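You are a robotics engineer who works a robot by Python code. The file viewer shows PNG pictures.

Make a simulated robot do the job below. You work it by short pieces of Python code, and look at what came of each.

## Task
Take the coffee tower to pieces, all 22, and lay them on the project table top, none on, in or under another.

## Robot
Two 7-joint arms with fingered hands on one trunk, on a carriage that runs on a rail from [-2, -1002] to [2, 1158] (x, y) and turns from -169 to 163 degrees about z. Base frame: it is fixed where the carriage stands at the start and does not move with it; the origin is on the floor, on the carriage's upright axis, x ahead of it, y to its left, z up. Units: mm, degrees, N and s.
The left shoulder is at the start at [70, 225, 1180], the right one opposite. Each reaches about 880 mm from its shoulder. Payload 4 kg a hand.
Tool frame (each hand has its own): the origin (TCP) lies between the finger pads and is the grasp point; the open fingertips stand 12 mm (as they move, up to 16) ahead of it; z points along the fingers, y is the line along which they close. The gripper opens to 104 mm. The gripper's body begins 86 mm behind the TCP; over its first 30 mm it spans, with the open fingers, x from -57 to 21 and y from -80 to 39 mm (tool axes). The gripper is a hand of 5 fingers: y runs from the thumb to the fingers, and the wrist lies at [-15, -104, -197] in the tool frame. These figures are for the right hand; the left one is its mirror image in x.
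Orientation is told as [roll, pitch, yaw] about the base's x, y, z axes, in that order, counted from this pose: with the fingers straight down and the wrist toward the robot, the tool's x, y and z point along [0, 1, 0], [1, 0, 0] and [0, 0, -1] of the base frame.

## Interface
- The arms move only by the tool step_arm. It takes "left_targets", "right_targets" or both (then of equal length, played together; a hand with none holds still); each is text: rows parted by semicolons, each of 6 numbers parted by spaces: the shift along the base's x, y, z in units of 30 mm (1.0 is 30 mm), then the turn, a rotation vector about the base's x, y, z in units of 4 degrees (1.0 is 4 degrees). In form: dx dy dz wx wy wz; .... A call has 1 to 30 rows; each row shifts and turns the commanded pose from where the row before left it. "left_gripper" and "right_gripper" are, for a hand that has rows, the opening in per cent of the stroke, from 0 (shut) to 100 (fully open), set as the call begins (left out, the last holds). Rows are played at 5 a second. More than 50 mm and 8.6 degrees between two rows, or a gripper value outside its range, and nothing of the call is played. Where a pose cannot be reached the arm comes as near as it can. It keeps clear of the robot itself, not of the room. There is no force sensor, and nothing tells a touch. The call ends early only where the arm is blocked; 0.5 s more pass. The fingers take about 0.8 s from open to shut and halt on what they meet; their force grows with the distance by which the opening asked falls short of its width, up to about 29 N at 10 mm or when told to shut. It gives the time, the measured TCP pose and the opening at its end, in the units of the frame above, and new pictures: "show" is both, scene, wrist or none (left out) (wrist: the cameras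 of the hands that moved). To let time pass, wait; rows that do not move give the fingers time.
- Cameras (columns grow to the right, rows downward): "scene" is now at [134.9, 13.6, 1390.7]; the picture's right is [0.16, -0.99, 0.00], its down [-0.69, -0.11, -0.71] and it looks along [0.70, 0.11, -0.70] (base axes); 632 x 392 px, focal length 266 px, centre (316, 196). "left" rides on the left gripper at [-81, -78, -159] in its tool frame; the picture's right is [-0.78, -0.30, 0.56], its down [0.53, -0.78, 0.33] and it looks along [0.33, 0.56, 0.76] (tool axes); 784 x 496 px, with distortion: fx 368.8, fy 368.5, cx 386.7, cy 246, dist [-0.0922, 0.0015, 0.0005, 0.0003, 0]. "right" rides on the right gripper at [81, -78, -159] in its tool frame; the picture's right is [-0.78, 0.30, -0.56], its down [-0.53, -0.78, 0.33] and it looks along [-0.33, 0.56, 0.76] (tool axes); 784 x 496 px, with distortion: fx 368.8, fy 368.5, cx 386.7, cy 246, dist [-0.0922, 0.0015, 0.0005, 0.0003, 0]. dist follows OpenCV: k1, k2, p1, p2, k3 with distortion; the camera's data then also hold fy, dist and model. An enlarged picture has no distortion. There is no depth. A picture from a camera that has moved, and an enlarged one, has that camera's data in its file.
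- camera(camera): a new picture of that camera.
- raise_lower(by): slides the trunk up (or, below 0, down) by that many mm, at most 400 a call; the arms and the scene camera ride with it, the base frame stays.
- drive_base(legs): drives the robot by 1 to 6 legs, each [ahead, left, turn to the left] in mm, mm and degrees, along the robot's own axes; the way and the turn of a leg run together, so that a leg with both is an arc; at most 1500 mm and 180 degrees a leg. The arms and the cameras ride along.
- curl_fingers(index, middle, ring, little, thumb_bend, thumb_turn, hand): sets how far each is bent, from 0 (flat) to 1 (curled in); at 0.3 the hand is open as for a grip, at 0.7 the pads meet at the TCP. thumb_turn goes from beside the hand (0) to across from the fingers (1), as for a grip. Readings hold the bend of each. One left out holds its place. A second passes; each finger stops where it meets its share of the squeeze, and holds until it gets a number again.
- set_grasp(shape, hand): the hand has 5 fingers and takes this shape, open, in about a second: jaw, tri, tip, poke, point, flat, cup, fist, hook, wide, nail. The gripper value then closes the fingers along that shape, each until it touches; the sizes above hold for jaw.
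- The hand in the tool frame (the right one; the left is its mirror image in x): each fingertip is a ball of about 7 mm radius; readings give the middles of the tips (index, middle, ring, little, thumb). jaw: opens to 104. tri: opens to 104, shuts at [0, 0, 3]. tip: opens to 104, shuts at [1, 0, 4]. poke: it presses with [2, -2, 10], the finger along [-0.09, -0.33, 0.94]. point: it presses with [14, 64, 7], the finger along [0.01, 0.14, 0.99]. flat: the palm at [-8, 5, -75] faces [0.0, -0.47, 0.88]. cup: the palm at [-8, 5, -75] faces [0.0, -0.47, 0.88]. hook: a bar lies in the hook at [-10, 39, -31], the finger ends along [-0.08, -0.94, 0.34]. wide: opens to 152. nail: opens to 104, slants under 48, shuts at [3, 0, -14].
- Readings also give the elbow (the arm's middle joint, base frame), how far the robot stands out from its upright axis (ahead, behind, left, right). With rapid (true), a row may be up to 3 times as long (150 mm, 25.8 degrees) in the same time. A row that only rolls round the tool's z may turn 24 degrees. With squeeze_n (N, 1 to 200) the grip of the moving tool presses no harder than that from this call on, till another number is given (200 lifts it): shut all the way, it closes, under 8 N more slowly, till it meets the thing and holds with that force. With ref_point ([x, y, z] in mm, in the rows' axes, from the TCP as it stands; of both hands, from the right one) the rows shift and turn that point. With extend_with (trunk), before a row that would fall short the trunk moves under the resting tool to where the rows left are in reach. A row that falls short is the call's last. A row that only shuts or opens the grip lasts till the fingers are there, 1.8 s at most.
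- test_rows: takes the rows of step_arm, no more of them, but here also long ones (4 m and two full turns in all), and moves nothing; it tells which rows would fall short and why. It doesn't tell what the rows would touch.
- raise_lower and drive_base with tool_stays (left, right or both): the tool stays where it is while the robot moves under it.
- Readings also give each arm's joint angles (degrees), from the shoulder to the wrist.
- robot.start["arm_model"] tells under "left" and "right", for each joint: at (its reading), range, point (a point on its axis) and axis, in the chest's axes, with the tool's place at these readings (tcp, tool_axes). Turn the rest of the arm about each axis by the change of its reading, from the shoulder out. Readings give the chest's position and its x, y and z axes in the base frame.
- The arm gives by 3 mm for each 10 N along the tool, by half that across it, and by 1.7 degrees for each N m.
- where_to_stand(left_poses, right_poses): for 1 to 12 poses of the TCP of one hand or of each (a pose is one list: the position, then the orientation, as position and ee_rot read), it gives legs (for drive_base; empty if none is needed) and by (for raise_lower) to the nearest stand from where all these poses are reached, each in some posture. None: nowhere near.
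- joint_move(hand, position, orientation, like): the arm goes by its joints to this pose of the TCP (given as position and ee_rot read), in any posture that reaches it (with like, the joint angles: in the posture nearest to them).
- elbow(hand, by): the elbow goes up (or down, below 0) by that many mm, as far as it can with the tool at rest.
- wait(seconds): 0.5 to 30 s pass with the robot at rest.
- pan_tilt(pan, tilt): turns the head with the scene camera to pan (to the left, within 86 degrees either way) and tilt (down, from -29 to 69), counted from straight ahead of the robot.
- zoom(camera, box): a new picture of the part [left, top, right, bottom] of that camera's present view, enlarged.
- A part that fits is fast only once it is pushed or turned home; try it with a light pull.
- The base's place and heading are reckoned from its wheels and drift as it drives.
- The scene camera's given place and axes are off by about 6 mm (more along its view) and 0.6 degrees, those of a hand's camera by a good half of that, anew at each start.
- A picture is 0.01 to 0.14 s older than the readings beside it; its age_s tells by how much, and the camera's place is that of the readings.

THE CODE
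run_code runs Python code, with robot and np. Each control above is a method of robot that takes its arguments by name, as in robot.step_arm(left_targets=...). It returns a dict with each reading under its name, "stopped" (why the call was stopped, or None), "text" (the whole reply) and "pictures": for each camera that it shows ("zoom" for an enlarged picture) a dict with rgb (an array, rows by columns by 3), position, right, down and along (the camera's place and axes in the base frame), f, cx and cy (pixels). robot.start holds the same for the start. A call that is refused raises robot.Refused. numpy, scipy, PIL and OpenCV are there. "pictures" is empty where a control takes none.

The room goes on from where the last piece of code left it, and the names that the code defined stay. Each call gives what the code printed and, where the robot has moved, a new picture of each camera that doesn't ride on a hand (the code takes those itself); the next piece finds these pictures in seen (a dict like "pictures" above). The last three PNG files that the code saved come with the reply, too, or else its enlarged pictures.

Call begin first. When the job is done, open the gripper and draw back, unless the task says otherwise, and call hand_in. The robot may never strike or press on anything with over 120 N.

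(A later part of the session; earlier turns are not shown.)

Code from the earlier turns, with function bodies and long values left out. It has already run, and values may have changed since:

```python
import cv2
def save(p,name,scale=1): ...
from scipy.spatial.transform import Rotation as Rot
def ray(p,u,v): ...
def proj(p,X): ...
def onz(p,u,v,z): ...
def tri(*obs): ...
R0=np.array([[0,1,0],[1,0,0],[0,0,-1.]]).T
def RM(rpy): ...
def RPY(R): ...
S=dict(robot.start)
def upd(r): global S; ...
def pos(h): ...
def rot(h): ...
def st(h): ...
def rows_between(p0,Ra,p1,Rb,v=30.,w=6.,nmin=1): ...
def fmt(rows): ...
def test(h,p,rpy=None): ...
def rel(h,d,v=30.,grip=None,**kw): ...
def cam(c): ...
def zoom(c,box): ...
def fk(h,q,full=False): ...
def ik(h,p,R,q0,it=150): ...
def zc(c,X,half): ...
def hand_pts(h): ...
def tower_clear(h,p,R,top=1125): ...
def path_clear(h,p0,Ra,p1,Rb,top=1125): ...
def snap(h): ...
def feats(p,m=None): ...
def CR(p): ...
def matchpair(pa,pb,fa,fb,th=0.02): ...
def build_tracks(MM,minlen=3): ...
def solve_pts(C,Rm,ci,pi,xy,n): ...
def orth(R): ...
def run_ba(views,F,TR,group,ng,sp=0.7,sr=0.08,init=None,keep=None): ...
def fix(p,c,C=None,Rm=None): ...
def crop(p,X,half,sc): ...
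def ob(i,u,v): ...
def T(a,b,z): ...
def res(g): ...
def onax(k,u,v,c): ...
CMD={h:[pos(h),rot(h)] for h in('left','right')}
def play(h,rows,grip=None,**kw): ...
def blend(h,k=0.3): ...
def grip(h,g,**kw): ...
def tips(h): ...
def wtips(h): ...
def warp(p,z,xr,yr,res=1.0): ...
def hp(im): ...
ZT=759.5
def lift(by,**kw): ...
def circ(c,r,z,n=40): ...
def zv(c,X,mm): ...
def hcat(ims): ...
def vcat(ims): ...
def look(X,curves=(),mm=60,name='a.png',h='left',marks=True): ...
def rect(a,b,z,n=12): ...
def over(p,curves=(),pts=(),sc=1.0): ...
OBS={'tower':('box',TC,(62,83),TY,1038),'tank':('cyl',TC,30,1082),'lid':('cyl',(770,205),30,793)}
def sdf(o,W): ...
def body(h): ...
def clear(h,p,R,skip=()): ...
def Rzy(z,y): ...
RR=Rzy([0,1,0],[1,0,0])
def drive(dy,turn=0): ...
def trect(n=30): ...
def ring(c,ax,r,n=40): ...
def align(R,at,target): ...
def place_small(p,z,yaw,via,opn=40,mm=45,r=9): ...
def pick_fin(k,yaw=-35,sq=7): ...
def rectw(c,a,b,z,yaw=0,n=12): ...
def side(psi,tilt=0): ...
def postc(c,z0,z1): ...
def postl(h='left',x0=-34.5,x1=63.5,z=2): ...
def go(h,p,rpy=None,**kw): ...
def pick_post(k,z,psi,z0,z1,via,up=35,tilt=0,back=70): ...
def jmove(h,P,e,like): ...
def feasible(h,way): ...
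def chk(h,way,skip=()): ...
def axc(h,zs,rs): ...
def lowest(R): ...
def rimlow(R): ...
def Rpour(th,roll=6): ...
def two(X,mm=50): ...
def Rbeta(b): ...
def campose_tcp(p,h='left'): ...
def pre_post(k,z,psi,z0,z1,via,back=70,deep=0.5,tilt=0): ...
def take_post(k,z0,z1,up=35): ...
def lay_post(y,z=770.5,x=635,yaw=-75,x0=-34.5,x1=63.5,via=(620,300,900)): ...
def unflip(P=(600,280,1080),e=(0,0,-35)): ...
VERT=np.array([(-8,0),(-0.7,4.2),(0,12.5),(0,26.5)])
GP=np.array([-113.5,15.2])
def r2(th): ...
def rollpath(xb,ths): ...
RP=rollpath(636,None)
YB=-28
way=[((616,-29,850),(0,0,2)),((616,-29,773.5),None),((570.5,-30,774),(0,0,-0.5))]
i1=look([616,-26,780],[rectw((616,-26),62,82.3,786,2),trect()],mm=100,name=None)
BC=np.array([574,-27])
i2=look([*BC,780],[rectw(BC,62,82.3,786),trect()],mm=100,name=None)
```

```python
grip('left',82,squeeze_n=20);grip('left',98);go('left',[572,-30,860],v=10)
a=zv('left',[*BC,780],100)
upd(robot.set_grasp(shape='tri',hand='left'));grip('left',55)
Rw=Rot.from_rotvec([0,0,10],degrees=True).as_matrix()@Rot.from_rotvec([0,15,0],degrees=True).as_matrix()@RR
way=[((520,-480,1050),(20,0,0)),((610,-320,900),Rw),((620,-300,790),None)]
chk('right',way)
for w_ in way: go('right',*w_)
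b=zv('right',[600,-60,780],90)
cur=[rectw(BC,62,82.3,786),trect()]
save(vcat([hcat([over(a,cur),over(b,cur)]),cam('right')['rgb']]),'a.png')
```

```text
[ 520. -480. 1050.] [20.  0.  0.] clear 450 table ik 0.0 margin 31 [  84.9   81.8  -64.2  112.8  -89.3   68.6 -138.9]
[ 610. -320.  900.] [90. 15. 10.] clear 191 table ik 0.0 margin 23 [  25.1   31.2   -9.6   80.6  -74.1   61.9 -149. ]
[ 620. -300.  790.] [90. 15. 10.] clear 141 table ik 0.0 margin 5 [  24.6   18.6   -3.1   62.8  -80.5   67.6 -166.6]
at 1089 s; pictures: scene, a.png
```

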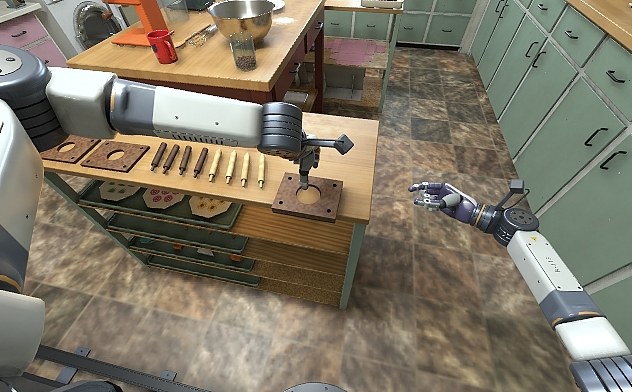

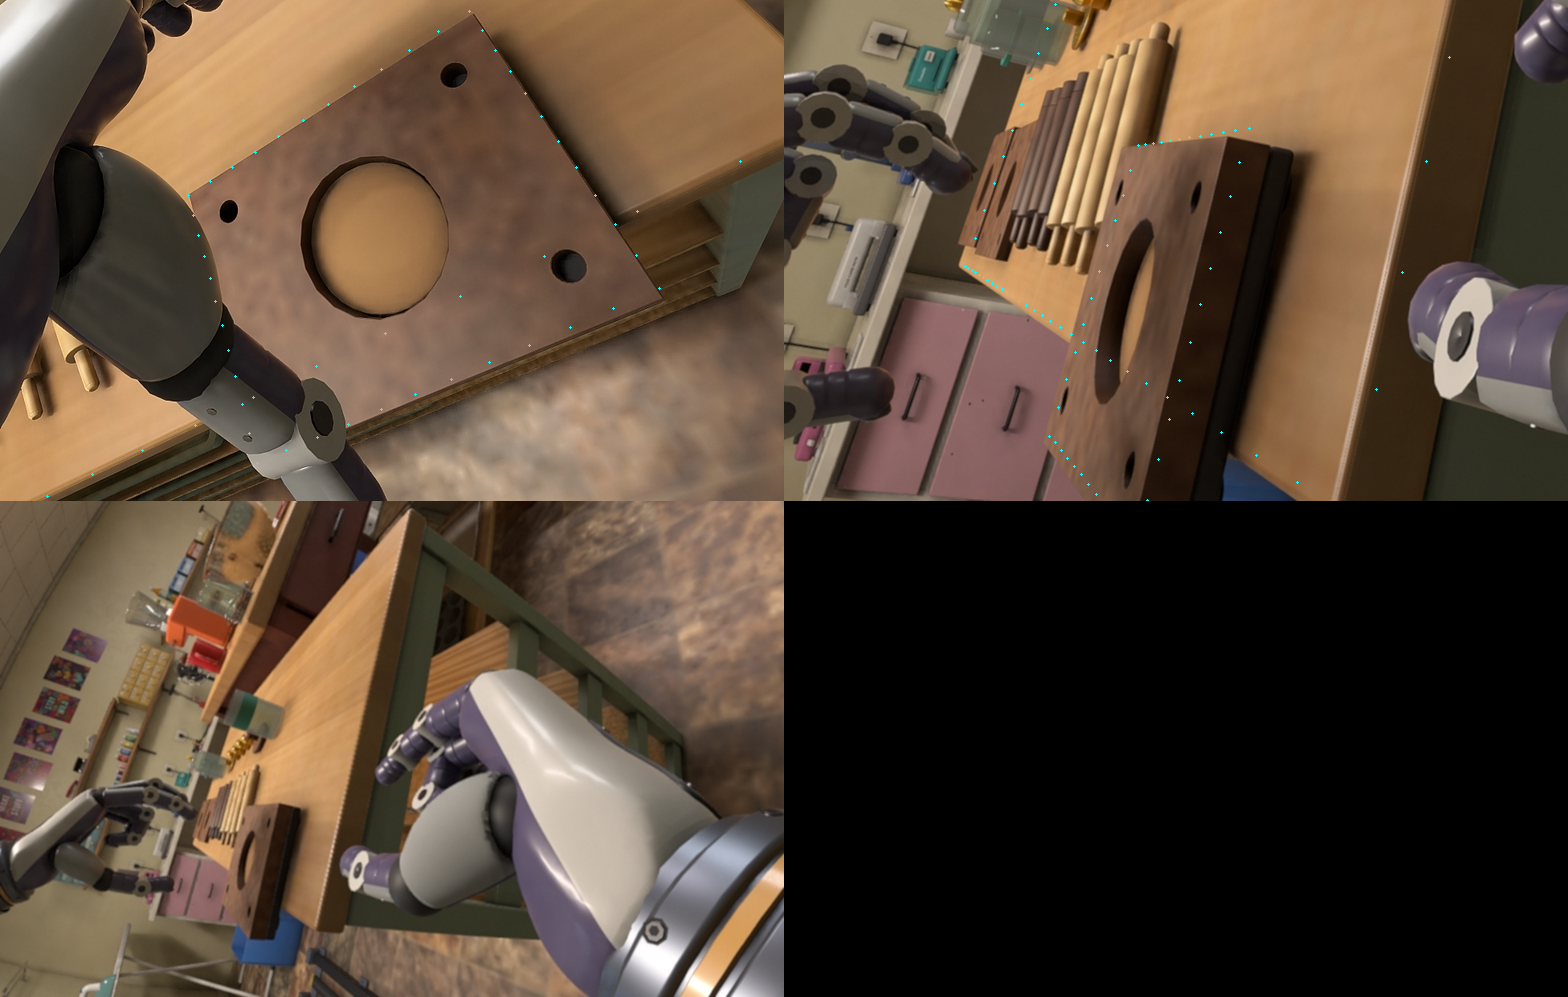

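```python
Va=a
def Rth(t): return Rot.from_rotvec([0,t-90,0],degrees=True).as_matrix()@R0
way=[((510,YB,900),(0,-25,0)),((465,YB,840),(0,-65,0)),((470,YB,773),Rth(0))]
chk('left',way,skip=('tower',))
for w_ in way: go('left',*w_,v=18,w=5)
st('left')
a=zv('left',[512,-70,773],55);b=zv('scene',[512,-70,773],60);c_=zv('right',[530,-70,773],50)
cur=[rectw(BC,62,82.3,786),rectw(BC,62,82.3,763.5),trect(100)]
save(vcat([hcat([over(a,cur),over(b,cur,sc=1.265)]),over(c_,cur,wtips('left'))]),'a.png')
```

```text
[510. -28. 900.] [  0. -25.   0.] clear 134 table ik 0.0 margin 10 [ 61.8  45.1 -78.5 134.1   8.1 -87.7  80.8]
[465. -28. 840.] [  0. -65.   0.] clear 142 table ik 0.0 margin 21 [  2.4  37.6 -56.3 122.8 -81.2 -60.6  95.4]
code60:11: UserWarning: Gimbal lock detected. Setting third angle to zero since it is not possible to uniquely determine all angles.
  _chk(h,way,skip);feasible(h,way)
[470. -28. 773.] [  0. -90.   0.] clear 104 table ik 0.0 margin 30 [  12.4   30.5  -71.5   87.6 -112.3  -84.6  128.5]
left p [471.8 -25.9 774.5] rpy [-79.7 -89.8  80. ] gap 56.7 J [  35.4   30.7 -105.6   87.2  -91.3 -105.3  124.3] chest [  -0.6 -158.5 1120.9]
at 1094 s; pictures: scene, a.png
```

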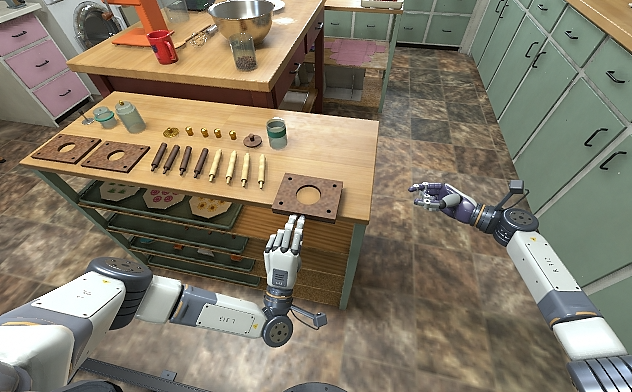

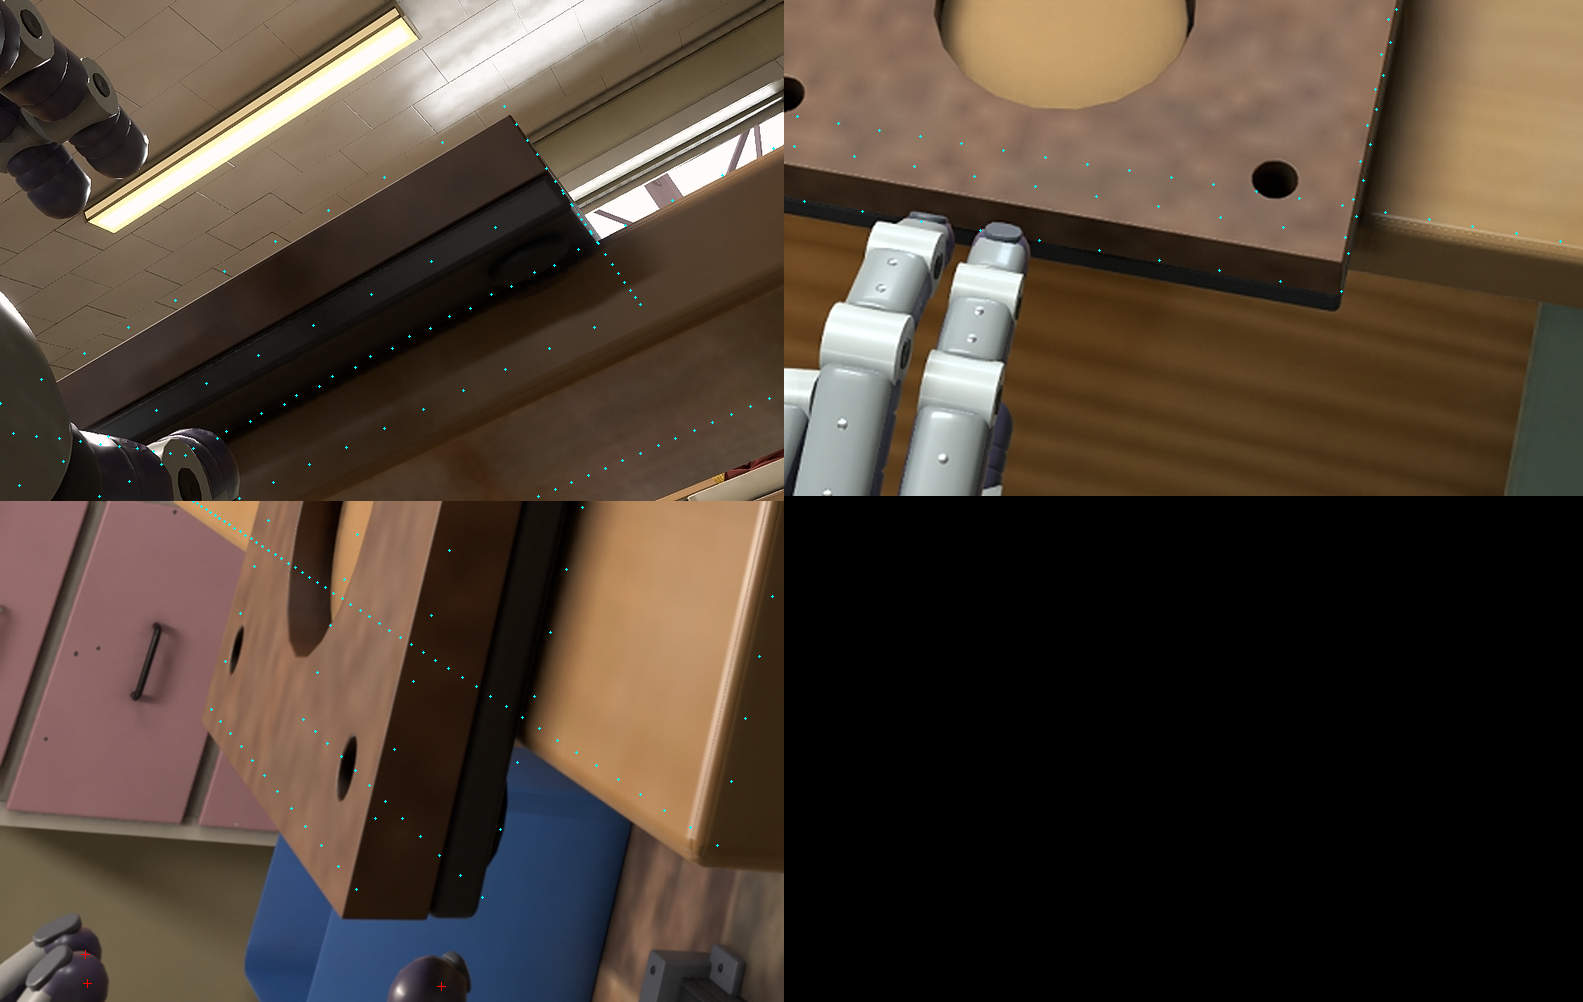

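```python
X,e=tri((Va,661,300),(a,511,116));print(X,e)
X2,e=tri((Va,661,300),(a,511,116),(b,(1342-784)/1.265,261/1.265));print(X2,e)
def onx(p,u,v,x):
    o,d=ray(p,u,v);return o+d*(x-o[0])/d[0]
print('wood bottom',onx(a,551,174,X[0]),'black bottom',onx(a,568,205,X[0]+0.5),'top edge at left',onx(a,57,383,X[0]))
print('back corners',onz(Va,472,14,786),onz(Va,190,195,786),'front edge',onz(Va,345,434,X[2]))
print('table edge',onz(Va,784,146,ZT),onz(Va,0,520,ZT))
```

```text
[ 509.2 -108.6  781.9] [0.8 0.8]
[ 508.8 -108.8  781.5] [1.2 0.6 0.7]
wood bottom [ 509.2 -109.4  766.6] black bottom [ 509.7 -108.7  759.5] top edge at left [509.2  19.  781.3]
back corners [ 633.9 -109.8  786. ] [635.5  54.2 786. ] front edge [509.5  15.3 781.9]
table edge [ 538.3 -168.3  759.5] [539.4 256.3 759.5]
at 1094 s; pictures: none, as the robot has not moved
```

```python
import warnings;warnings.filterwarnings('ignore')
GP=np.array([-113.0,15.2]);RP=rollpath(634,None);print(RP[-2.0],RP[0.0])
P0=np.array([RP[-2.0][0],YB,RP[-2.0][1]])
go('left',P0-[25,0,0],Rth(-2),v=8);go('left',P0,v=4,free=False);st('left');print(campose_tcp(cam('left'))[0],wtips('left')[[0,1,4]])
grip('left',32,squeeze_n=20)
i1=zv('right',[525,YB,771],45)['rgb']
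grip('left',0,squeeze_n=20);grip('left',None);print(S['left_finger_gap'],wtips('left')[[0,1,4]])
i2=zv('right',[525,YB,771],45)['rgb']
save(vcat([hcat([i1,i2]),two([525,YB,771],45)]),'a.png')
```

```text
[520.5 771. ] [521.  774.7]
left p [521.5 -28.4 770.9] rpy [ 175.6  -88.2 -175.8] gap 56.7 J [ 33.8  28.2 -96.4  78.8 -93.8 -98.  130.1] chest [   0.5 -159.7 1118.4]
[521.6 -29.  771.3] [[523.9 -37.9 807.3]
 [524.2 -19.3 806.1]
 [525.8 -27.6 734.8]]
16.9 [[524.8 -37.8 787.7]
 [525.6 -19.  787.2]
 [525.4 -27.8 753.8]]
at 1100 s; pictures: scene, a.png
```

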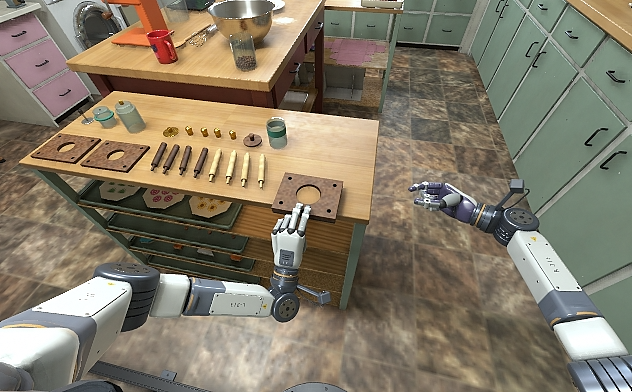

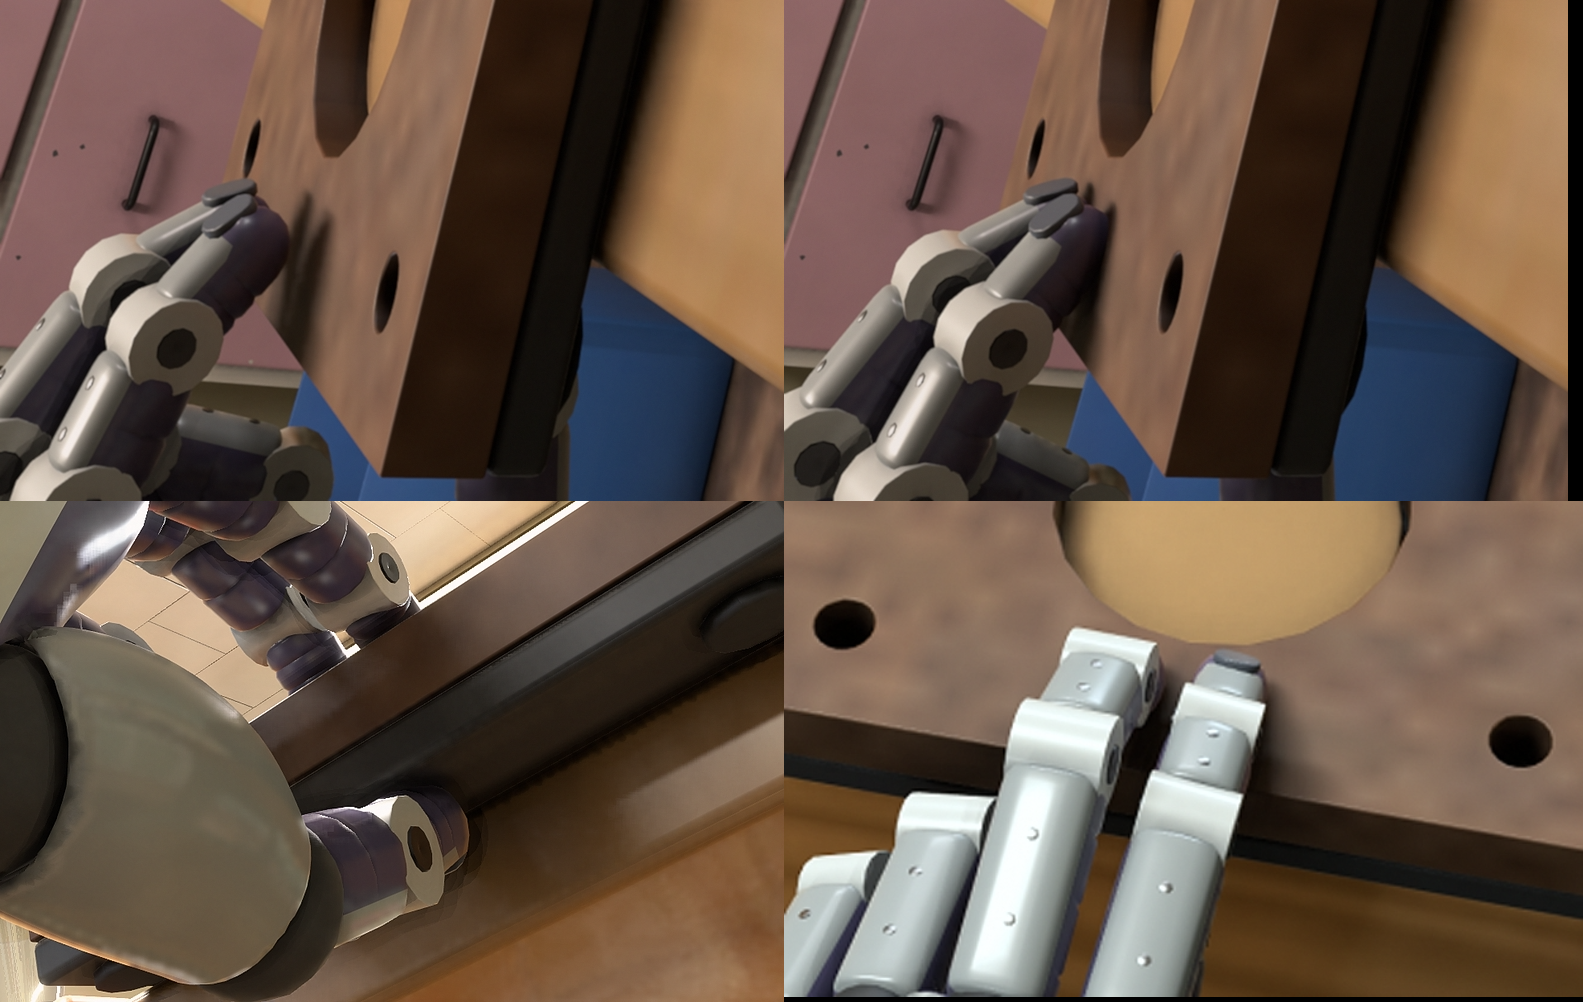

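```python
OFF=CMD['left'][0]-P0;print(OFF);TH=-2.0
def tilt(to,step=2.0,dz=0.0):
    global TH
    n=int(np.ceil(abs(to-TH)/step));ts=np.round(np.linspace(TH,to,n+1)[1:]*2)/2
    rows=[];p0,Ra=CMD['left'][0].copy(),CMD['left'][1].copy()
    for t in ts:
        P=np.array([RP[t][0],YB,RP[t][1]+dz])+OFF;Rb=Rth(t)
        rows+=rows_between(p0,Ra,P,Rb,v=40,w=8);p0,Ra=P,Rb
    tt=robot.test_rows(left_targets=fmt(rows[:30]))['text']
    if not tt.startswith('every'): print(tt[:400]);raise RuntimeError('reach')
    r=play('left',rows);TH=to
    P,R=campose_tcp(cam('left'));print('th',to,'cmd',CMD['left'][0],'is',P,'gap',S['left_finger_gap'],'J',np.array(S['left_joint angles']))
def sidev(X=(610,-28,800),mm=110):
    a=zv('right',X,mm)['rgb'];b=zv('scene',X,mm)['rgb']
    return hcat([np.ascontiguousarray(np.rot90(a,-1)),cv2.resize(b,None,fx=1.265,fy=1.265)])
tilt(35,1.5)
save(sidev(),'a.png')
```

```text
[ 0.  0. -0.]
th 35 cmd [548.7 -28.  832.9] is [547.8 -30.2 830.8] gap 16.0 J [ 42.4  41.9 -86.9 116.7 -49.3 -76.   99.9]
at 1106 s; pictures: scene, a.png
```

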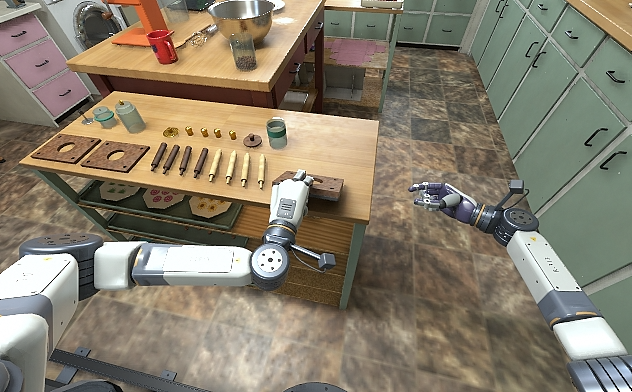

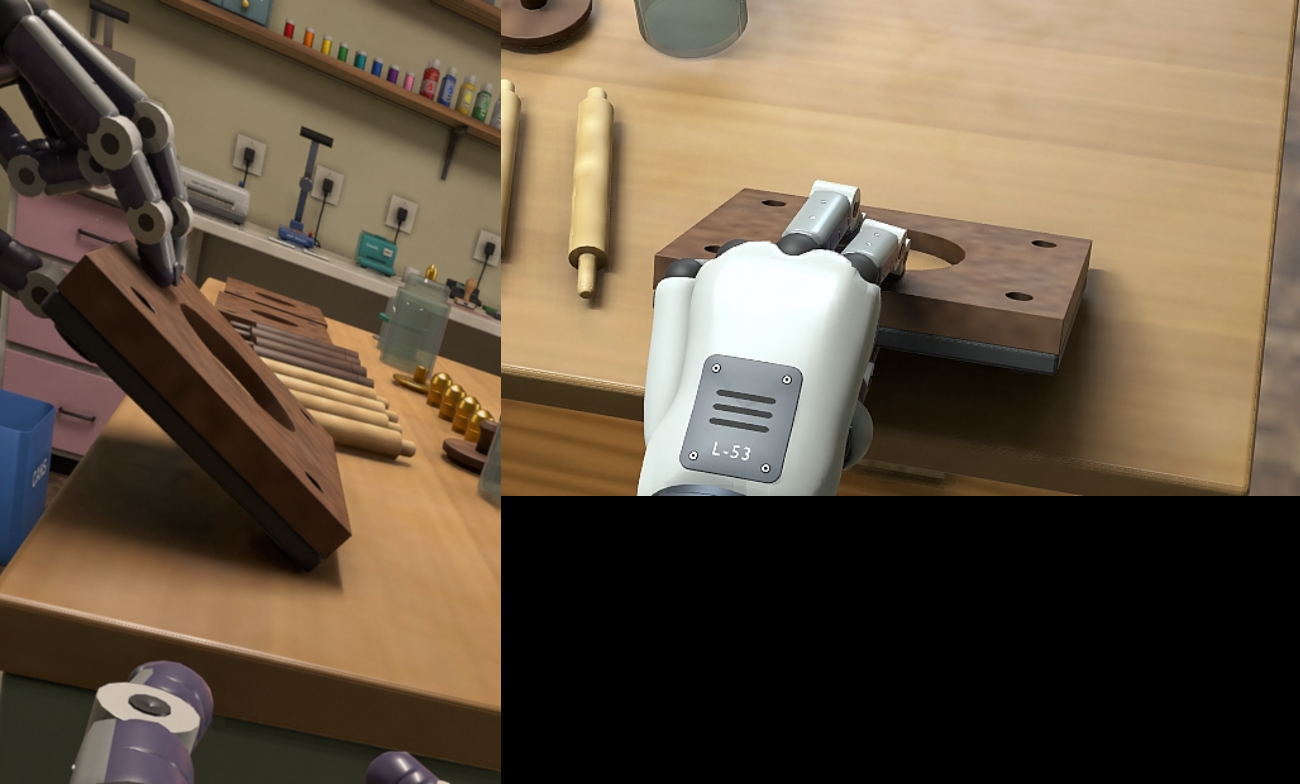

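```python
import inspect
print(TH, CMD['left'][0] if isinstance(CMD['left'],(list,tuple)) else CMD['left'])
st('left'); st('right')
save(sidev(),'a.png')
```

```text
35 [548.7 -28.  832.9]
left p [548.7 -29.  832.6] rpy [  0.4 -55.   -0.3] gap 16.0 J [ 42.4  41.9 -86.9 116.7 -49.3 -76.   99.9] chest [   0.7 -158.3 1120.3]
right p [ 619.1 -298.7  787.8] rpy [89.9 15.  10.2] gap 36.0 J [  28.    30.5  -25.8   62.   -57.1   56.  -172.6] chest [   0.7 -158.3 1120.3]
at 1106 s; pictures: a.png
```

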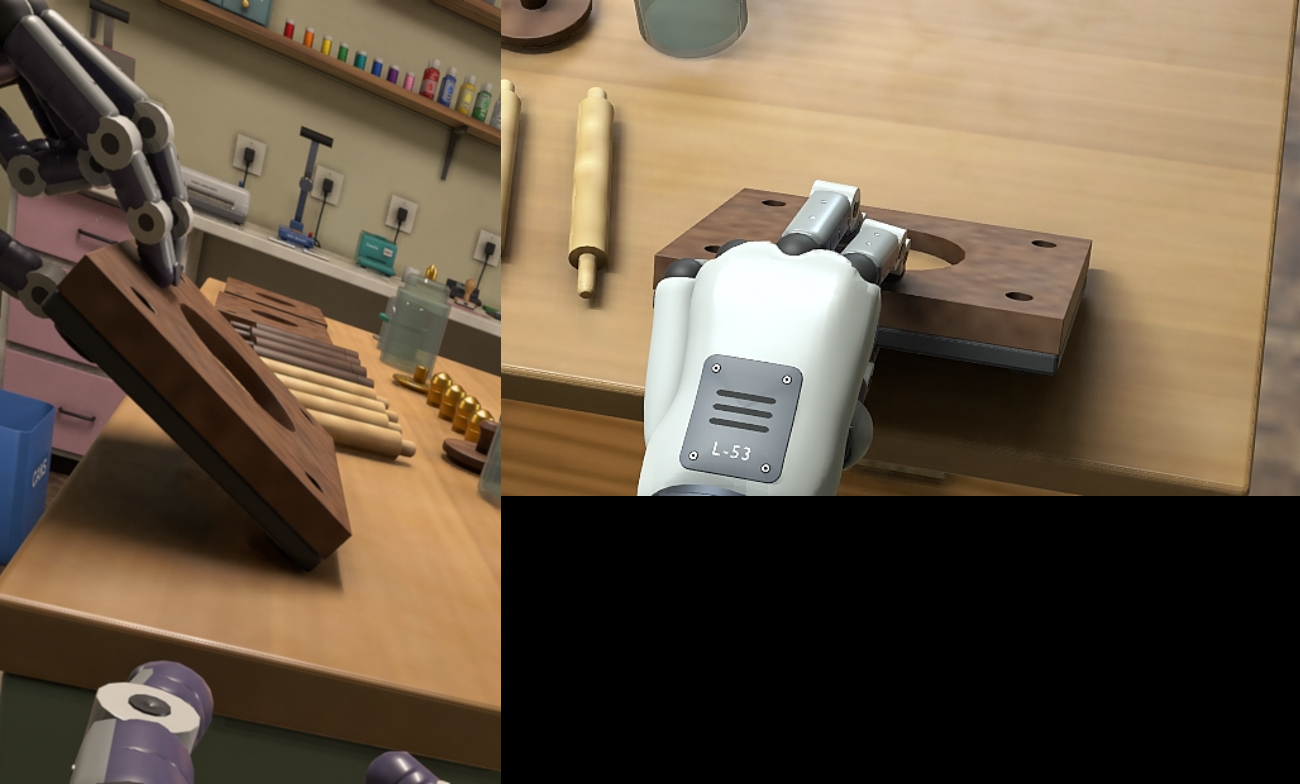

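```python
for t in (35,45,60,70,80,90,100,110,115,120,130): print(t,np.round(RP[t],1))
print(OFF)
tilt(60)
save(sidev(),'a.png')
```

```text
35 [548.7 832.9]
45 [562.8 846.7]
60 [587.8 862.3]
70 [606.3 868.8]
80 [625.8 872. ]
90 [645.5 872.5]
100 [665.2 872.7]
110 [684.8 869.6]
115 [694.3 866.7]
120 [703.5 863. ]
130 [720.7 853.3]
[ 0.  0. -0.]
th 60 cmd [587.8 -28.  862.3] is [588.6 -30.1 863.5] gap 15.9 J [ 56.6  41.1 -77.3 118.3  -1.8 -74.3  79.9]
at 1108 s; pictures: scene, a.png
```

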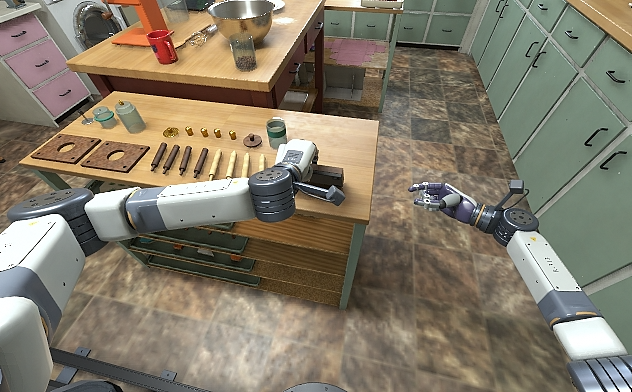

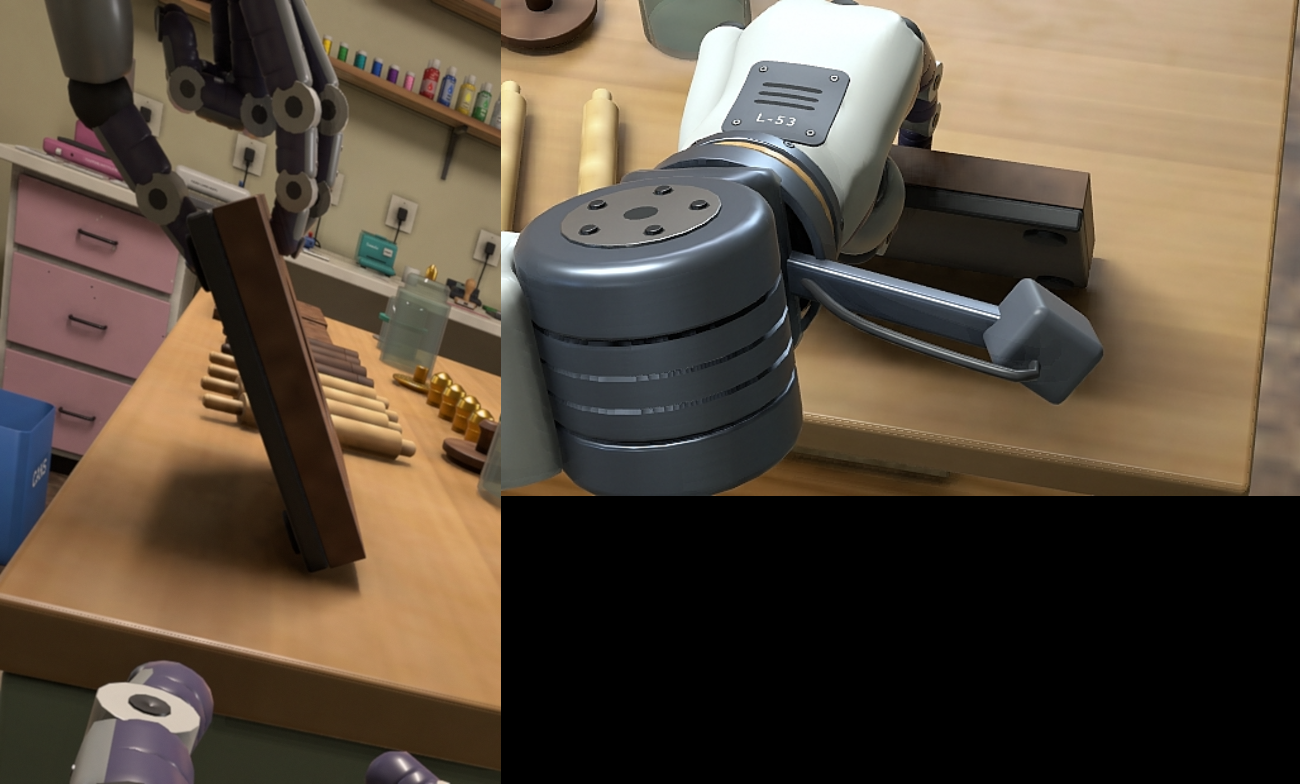

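```python
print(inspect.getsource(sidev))
c=cam('right');print(np.round(c['position'],0),np.round(c['along'],2))
print(chk('right',[((750,-290,800),(90,15,25))]))
```

```text
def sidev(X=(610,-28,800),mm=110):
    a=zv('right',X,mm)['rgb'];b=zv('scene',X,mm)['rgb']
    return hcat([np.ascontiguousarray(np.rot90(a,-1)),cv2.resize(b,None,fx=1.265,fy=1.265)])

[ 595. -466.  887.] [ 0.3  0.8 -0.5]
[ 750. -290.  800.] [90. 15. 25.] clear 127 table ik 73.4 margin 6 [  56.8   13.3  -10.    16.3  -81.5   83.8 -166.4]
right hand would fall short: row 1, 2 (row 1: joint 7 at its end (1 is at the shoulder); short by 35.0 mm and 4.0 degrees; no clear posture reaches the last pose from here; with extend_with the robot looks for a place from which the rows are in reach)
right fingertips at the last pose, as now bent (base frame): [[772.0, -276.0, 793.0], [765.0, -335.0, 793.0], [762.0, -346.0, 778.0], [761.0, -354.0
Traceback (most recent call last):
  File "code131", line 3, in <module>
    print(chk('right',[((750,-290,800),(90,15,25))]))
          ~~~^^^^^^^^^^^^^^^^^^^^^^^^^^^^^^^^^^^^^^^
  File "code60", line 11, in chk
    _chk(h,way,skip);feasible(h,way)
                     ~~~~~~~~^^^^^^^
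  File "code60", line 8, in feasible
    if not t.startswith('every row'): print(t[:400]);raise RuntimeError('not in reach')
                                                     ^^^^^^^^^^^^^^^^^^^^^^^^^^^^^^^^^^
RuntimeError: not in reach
at 1108 s; pictures: scene
```

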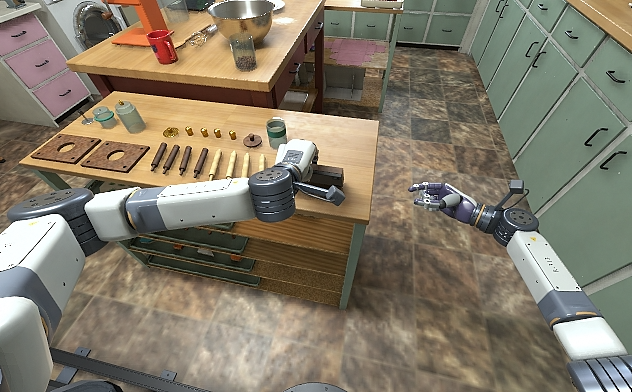

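```python
for P,e in [((700,-300,800),(90,15,10)),((740,-300,810),(90,15,0)),((760,-300,810),(90,15,-15)),((720,-300,810),(90,15,5)),((780,-300,820),(80,10,-25)),((760,-280,840),(70,10,-10))]:
    try:
        chk('right',[(P,e)]); R=RM(e); print('OK',P,e,'cam',np.round(np.array(P)+R@np.array([81,-78,-159])),np.round(R@np.array([-.33,.56,.76]),2))
    except Exception as ex: print('no',P,e)
```

```text
[ 700. -300.  800.] [90. 15. 10.] clear 141 table ik 4.1 margin 0 [  44.7   14.6   -1.9   31.9  -83.6   72.1 -172. ]
right hand would fall short: row 2 (row 2: joint 7 at its end (1 is at the shoulder); short by 26.0 mm and 0.0 degrees; another posture of the arm reaches the last pose; with extend_with the robot looks for a place from which the rows are in reach)
right fingertips at the last pose, as now bent (base frame): [[725.0, -292.0, 793.0], [703.0, -348.0, 793.0], [697.0, -357.0, 778.0], [694.0, -364.0, 7
no (700, -300, 800) (90, 15, 10)
[ 740. -300.  810.] [90. 15.  0.] clear 141 table ik 1.6 margin 0 [  44.3   13.6   -2.6   35.1  -83.1   60.7 -172. ]
right hand would fall short: row 2 (row 2: joint 7 at its end (1 is at the shoulder); short by 13.0 mm and 1.0 degrees; another posture of the arm reaches the last pose; with extend_with the robot looks for a place from which the rows are in reach)
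right fingertips at the last pose, as now bent (base frame): [[766.0, -296.0, 803.0], [735.0, -347.0, 803.0], [727.0, -355.0, 788.0], [723.0, -362.0, 7
no (740, -300, 810) (90, 15, 0)
[ 760. -300.  810.] [ 90.  15. -15.] clear 140 table ik 0.0 margin 9 [  35.5   13.9   -7.5   51.3  -83.8   39.9 -163. ]
OK (760, -300, 810) (90, 15, -15) cam [ 666. -440.  908.] [ 0.6  0.6 -0.5]
[ 720. -300.  810.] [90. 15.  5.] clear 141 table ik 1.9 margin 0 [  44.    14.6   -3.1   35.4  -82.7   66.1 -172. ]
right hand would fall short: row 2 (row 2: joint 7 at its end (1 is at the shoulder); short by 15.0 mm and 1.0 degrees; another posture of the arm reaches the last pose; with extend_with the robot looks for a place from which the rows are in reach)
right fingertips at the last pose, as now bent (base frame): [[745.0, -294.0, 803.0], [719.0, -348.0, 803.0], [712.0, -356.0, 788.0], [709.0, -364.0, 7
no (720, -300, 810) (90, 15, 5)
[ 780. -300.  820.] [ 80.  10. -25.] clear 141 table ik 0.0 margin 31 [  40.3   26.   -36.4   59.8  -88.1   16.4 -141. ]
OK (780, -300, 820) (80, 10, -25) cam [ 667. -405.  939.] [ 0.7  0.4 -0.6]
[ 760. -280.  840.] [ 70.  10. -10.] clear 139 table ik 0.0 margin 22 [  46.9   26.7  -36.3   57.5  -86.8   37.2 -150.2]
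OK (760, -280, 840) (70, 10, -10) cam [ 686. -390.  982.] [ 0.6  0.5 -0.7]
at 1108 s; pictures: scene
```

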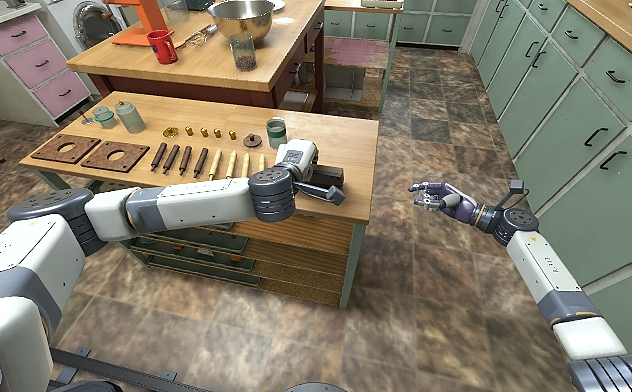

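```python
go('right',(760,-300,810),(90,15,-15),v=100,w=20)
st('right');st('left')
tilt(86)
save(sidev((670,-28,810),120),'a.png')
```

```text
Traceback (most recent call last):
  File "code133", line 1, in <module>
    go('right',(760,-300,810),(90,15,-15),v=100,w=20)
    ~~^^^^^^^^^^^^^^^^^^^^^^^^^^^^^^^^^^^^^^^^^^^^^^^
  File "code55", line 4, in go
    r=_go(h,p,rpy,**kw)
  File "code16", line 19, in go
    r=play(h,rows_between(CMD[h][0],CMD[h][1],p,Rb,v,w),grip,**kw)
  File "code16", line 8, in play
    r=upd(robot.step_arm(**a,**kw))
          ~~~~~~~~~~~~~~^^^^^^^^^^
Refused: row 1 steps farther than a row can; nothing moved
at 1108 s; pictures: scene
```

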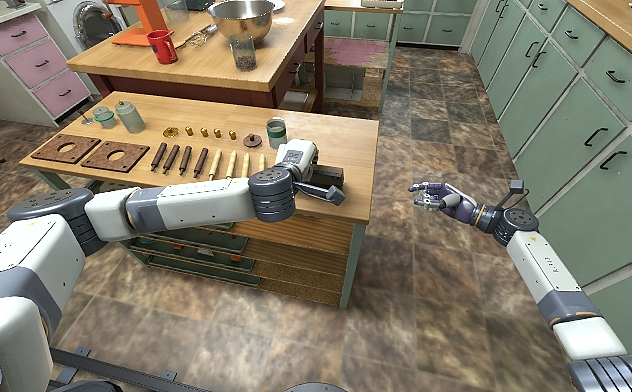

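```python
print(CMD['right'][0],RPY(CMD['right'][1]))
assert np.linalg.norm(CMD['right'][0]-np.array([620,-300,790]))<3
go('right',(760,-300,810),(90,15,-15),v=20,w=4)
st('right');st('left')
tilt(86)
save(sidev((670,-28,810),120),'a.png')
```

```text
[ 619.7 -300.1  789.2] [89.9 15.  10.1]
right p [ 761.4 -300.9  809.4] rpy [ 90.2  15.  -14.7] gap 35.9 J [  38.6   20.7  -24.8   49.2  -62.8   33.  -168.7] chest [   1.  -158.4 1120.4]
left p [588.6 -28.4 864.3] rpy [  0.1 -30.1  -0.2] gap 15.9 J [ 56.5  41.1 -77.4 118.3  -1.9 -74.4  80. ] chest [   1.  -158.4 1120.4]
th 86 cmd [637.6 -28.  872.4] is [637.6 -28.8 873.6] gap 16.7 J [ 69.5  32.9 -71.6  96.9  38.9 -76.2  59.4]
at 1113 s; pictures: scene, a.png
```

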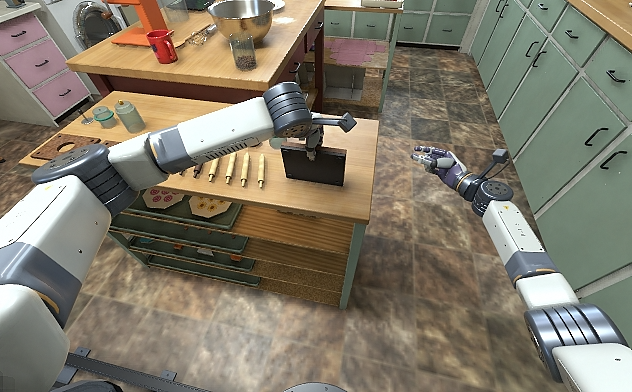

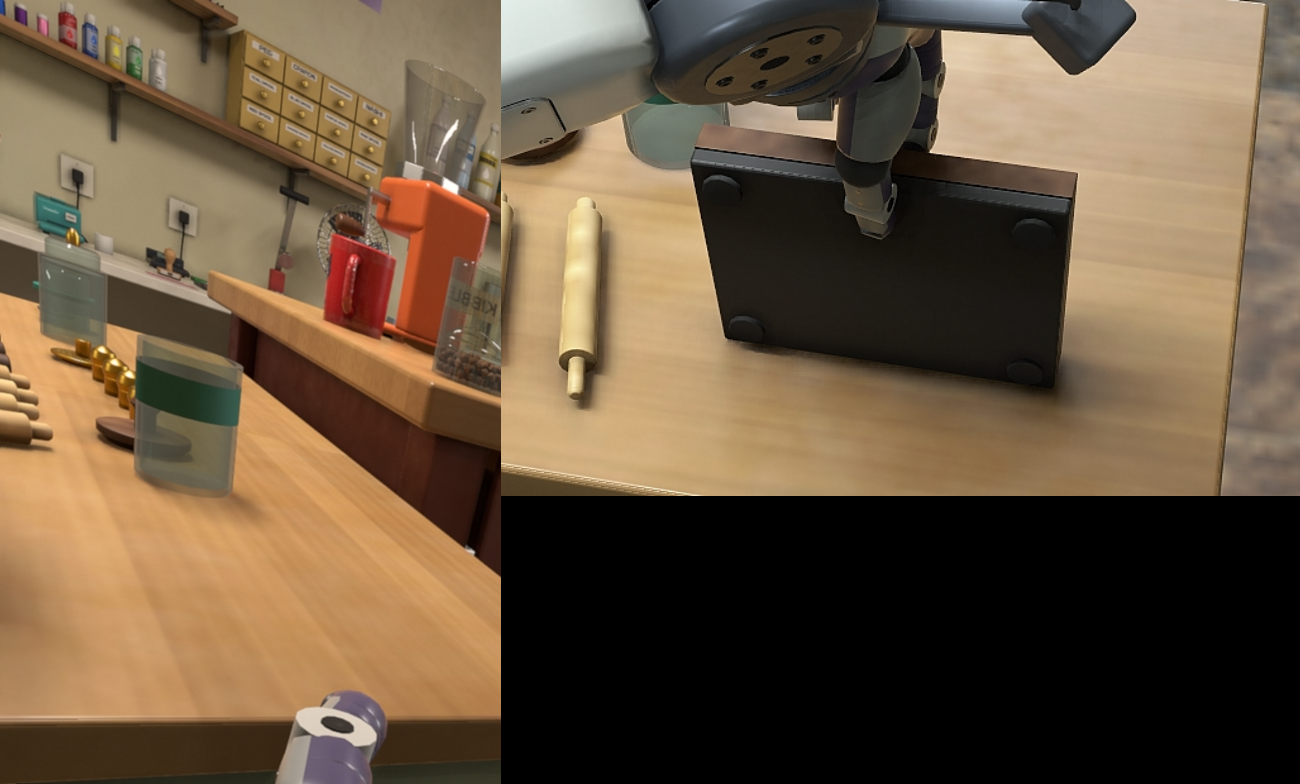

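```python
X=np.array([680,-28,800.])
for P,e in [((700,-290,830),(75,10,10)),((700,-280,840),(70,10,15)),((720,-270,850),(65,5,15)),((680,-290,820),(80,10,12)),((720,-260,860),(60,0,20))]:
    try:
        chk('right',[(P,e)]); R=RM(e); C=np.array(P)+R@np.array([81,-78,-159]);d=X-C
        u=d@(R@np.array([-.78,.30,-.56]))/(d@(R@np.array([-.33,.56,.76])))*369+387;v=d@(R@np.array([-.53,-.78,.33]))/(d@(R@np.array([-.33,.56,.76])))*369+246
        print('OK',P,e,'cam',np.round(C),round(u),round(v))
    except Exception as ex: print('no',P,e)
```

```text
[ 700. -290.  830.] [75. 10. 10.] clear 140 table ik 0.6 margin 0 [  44.5   20.9  -16.9   47.8  -83.1   65.5 -172. ]
OK (700, -290, 830) (75, 10, 10) cam [ 668. -430.  961.] 224 315
[ 700. -280.  840.] [70. 10. 15.] clear 140 table ik 2.1 margin 0 [  50.    20.7  -21.7   44.   -84.    69.5 -172. ]
right hand would fall short: row 3 (row 3: joint 7 at its end (1 is at the shoulder); short by 12.0 mm and 7.0 degrees; another posture of the arm reaches the last pose; with extend_with the robot looks for a place from which the rows are in reach)
right fingertips at the last pose, as now bent (base frame): [[724.0, -270.0, 835.0], [710.0, -326.0, 850.0], [708.0, -340.0, 837.0], [709.0, -351.0, 8
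no (700, -280, 840) (70, 10, 15)
[ 720. -270.  850.] [65.  5. 15.] clear 140 table ik 5.7 margin 0 [  53.7   18.6  -22.    40.7  -86.8   67.7 -172. ]
right hand would fall short: row 3, 4 (row 3: joint 7 at its end (1 is at the shoulder); short by 12.0 mm and 8.0 degrees; another posture of the arm reaches the last pose; with extend_with the robot looks for a place from which the rows are in reach)
right fingertips at the last pose, as now bent (base frame): [[744.0, -260.0, 846.0], [729.0, -315.0, 863.0], [729.0, -330.0, 851.0], [730.0, -341.0
no (720, -270, 850) (65, 5, 15)
[ 680. -290.  820.] [80. 10. 12.] clear 139 table ik 1.6 margin 0 [  40.4   18.8  -10.1   48.6  -83.5   69.3 -172. ]
right hand would fall short: row 3 (row 3: joint 7 at its end (1 is at the shoulder); short by 13.0 mm and 5.0 degrees; another posture of the arm reaches the last pose; with extend_with the robot looks for a place from which the rows are in reach)
right fingertips at the last pose, as now bent (base frame): [[704.0, -281.0, 815.0], [686.0, -337.0, 821.0], [683.0, -349.0, 807.0], [682.0, -359.0, 7
no (680, -290, 820) (80, 10, 12)
[ 720. -260.  860.] [60.  0. 20.] clear 138 table ik 10.7 margin 0 [  56.5   17.1  -22.2   38.4  -88.1   69.9 -172. ]
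right hand would fall short: row 2, 3, 4 (row 2: joint 7 at its end (1 is at the shoulder); short by 9.0 mm and 6.0 degrees; another posture of the arm reaches the last pose; with extend_with the robot looks for a place from which the rows are in reach)
right fingertips at the last pose, as now bent (base frame): [[743.0, -248.0, 858.0], [732.0, -303.0, 877.0], [734.0, -319.0, 866.0], [737.0, -330
no (720, -260, 860) (60, 0, 20)
at 1113 s; pictures: scene
```

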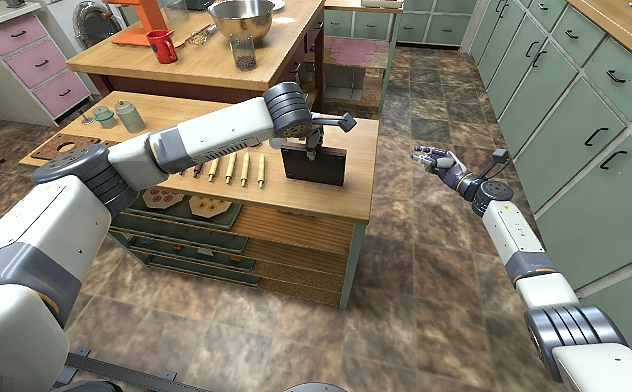

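```python
go('right',(700,-290,830),(75,10,7),v=20,w=4)
st('right')
tilt(94,step=1.0)
save(sidev((680,-28,810),120),'a.png')
```

```text
right p [ 699.2 -290.2  830.5] rpy [75.1  9.9  7.1] gap 35.9 J [  45.1   28.5  -33.7   53.   -67.6   54.2 -171.5] chest [  -0.9 -159.  1119.1]
th 94 cmd [653.4 -28.  873. ] is [653.7 -29.9 873.1] gap 16.1 J [ 72.5  28.6 -71.3  86.5  47.8 -78.   52.4]
at 1118 s; pictures: scene, a.png
```

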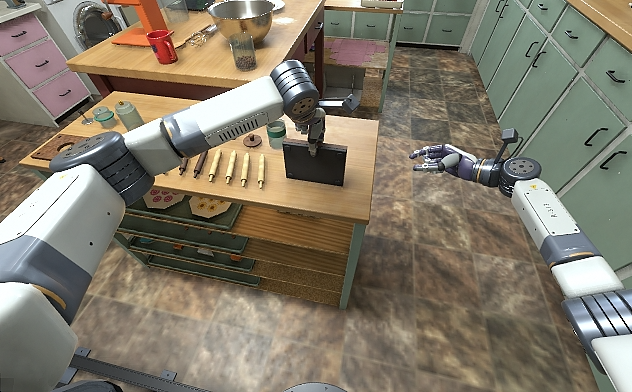

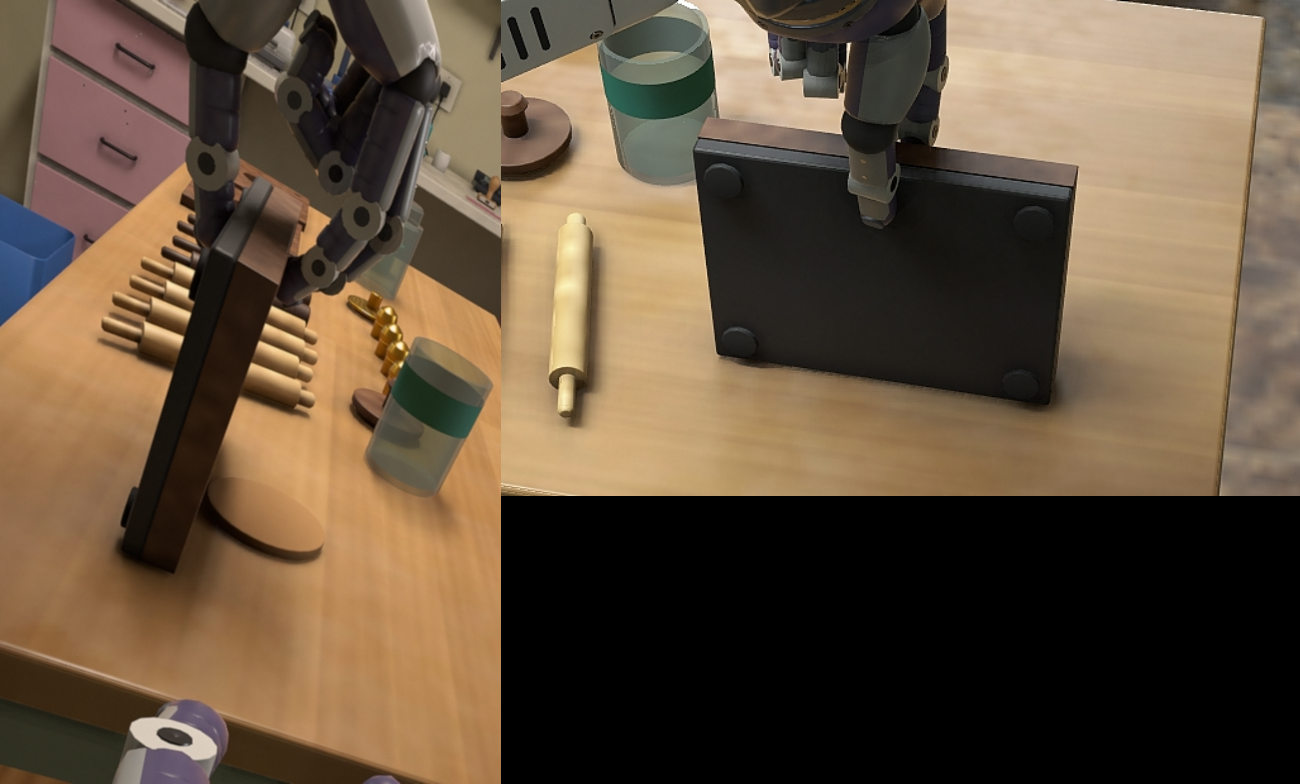

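```python
tilt(80,step=1.0)
tilt(45)
save(sidev((660,-28,790),120),'a.png')
```

```text
th 80 cmd [625.8 -28.  872. ] is [625.4 -30.1 871.7] gap 16.3 J [ 67.1  35.3 -72.6 103.4  31.  -75.3  64.4]
th 45 cmd [562.8 -28.  846.7] is [561.3 -28.8 846.9] gap 15.3 J [ 47.6  42.4 -82.9 120.4 -30.4 -74.8  91.3]
at 1125 s; pictures: scene, a.png
```

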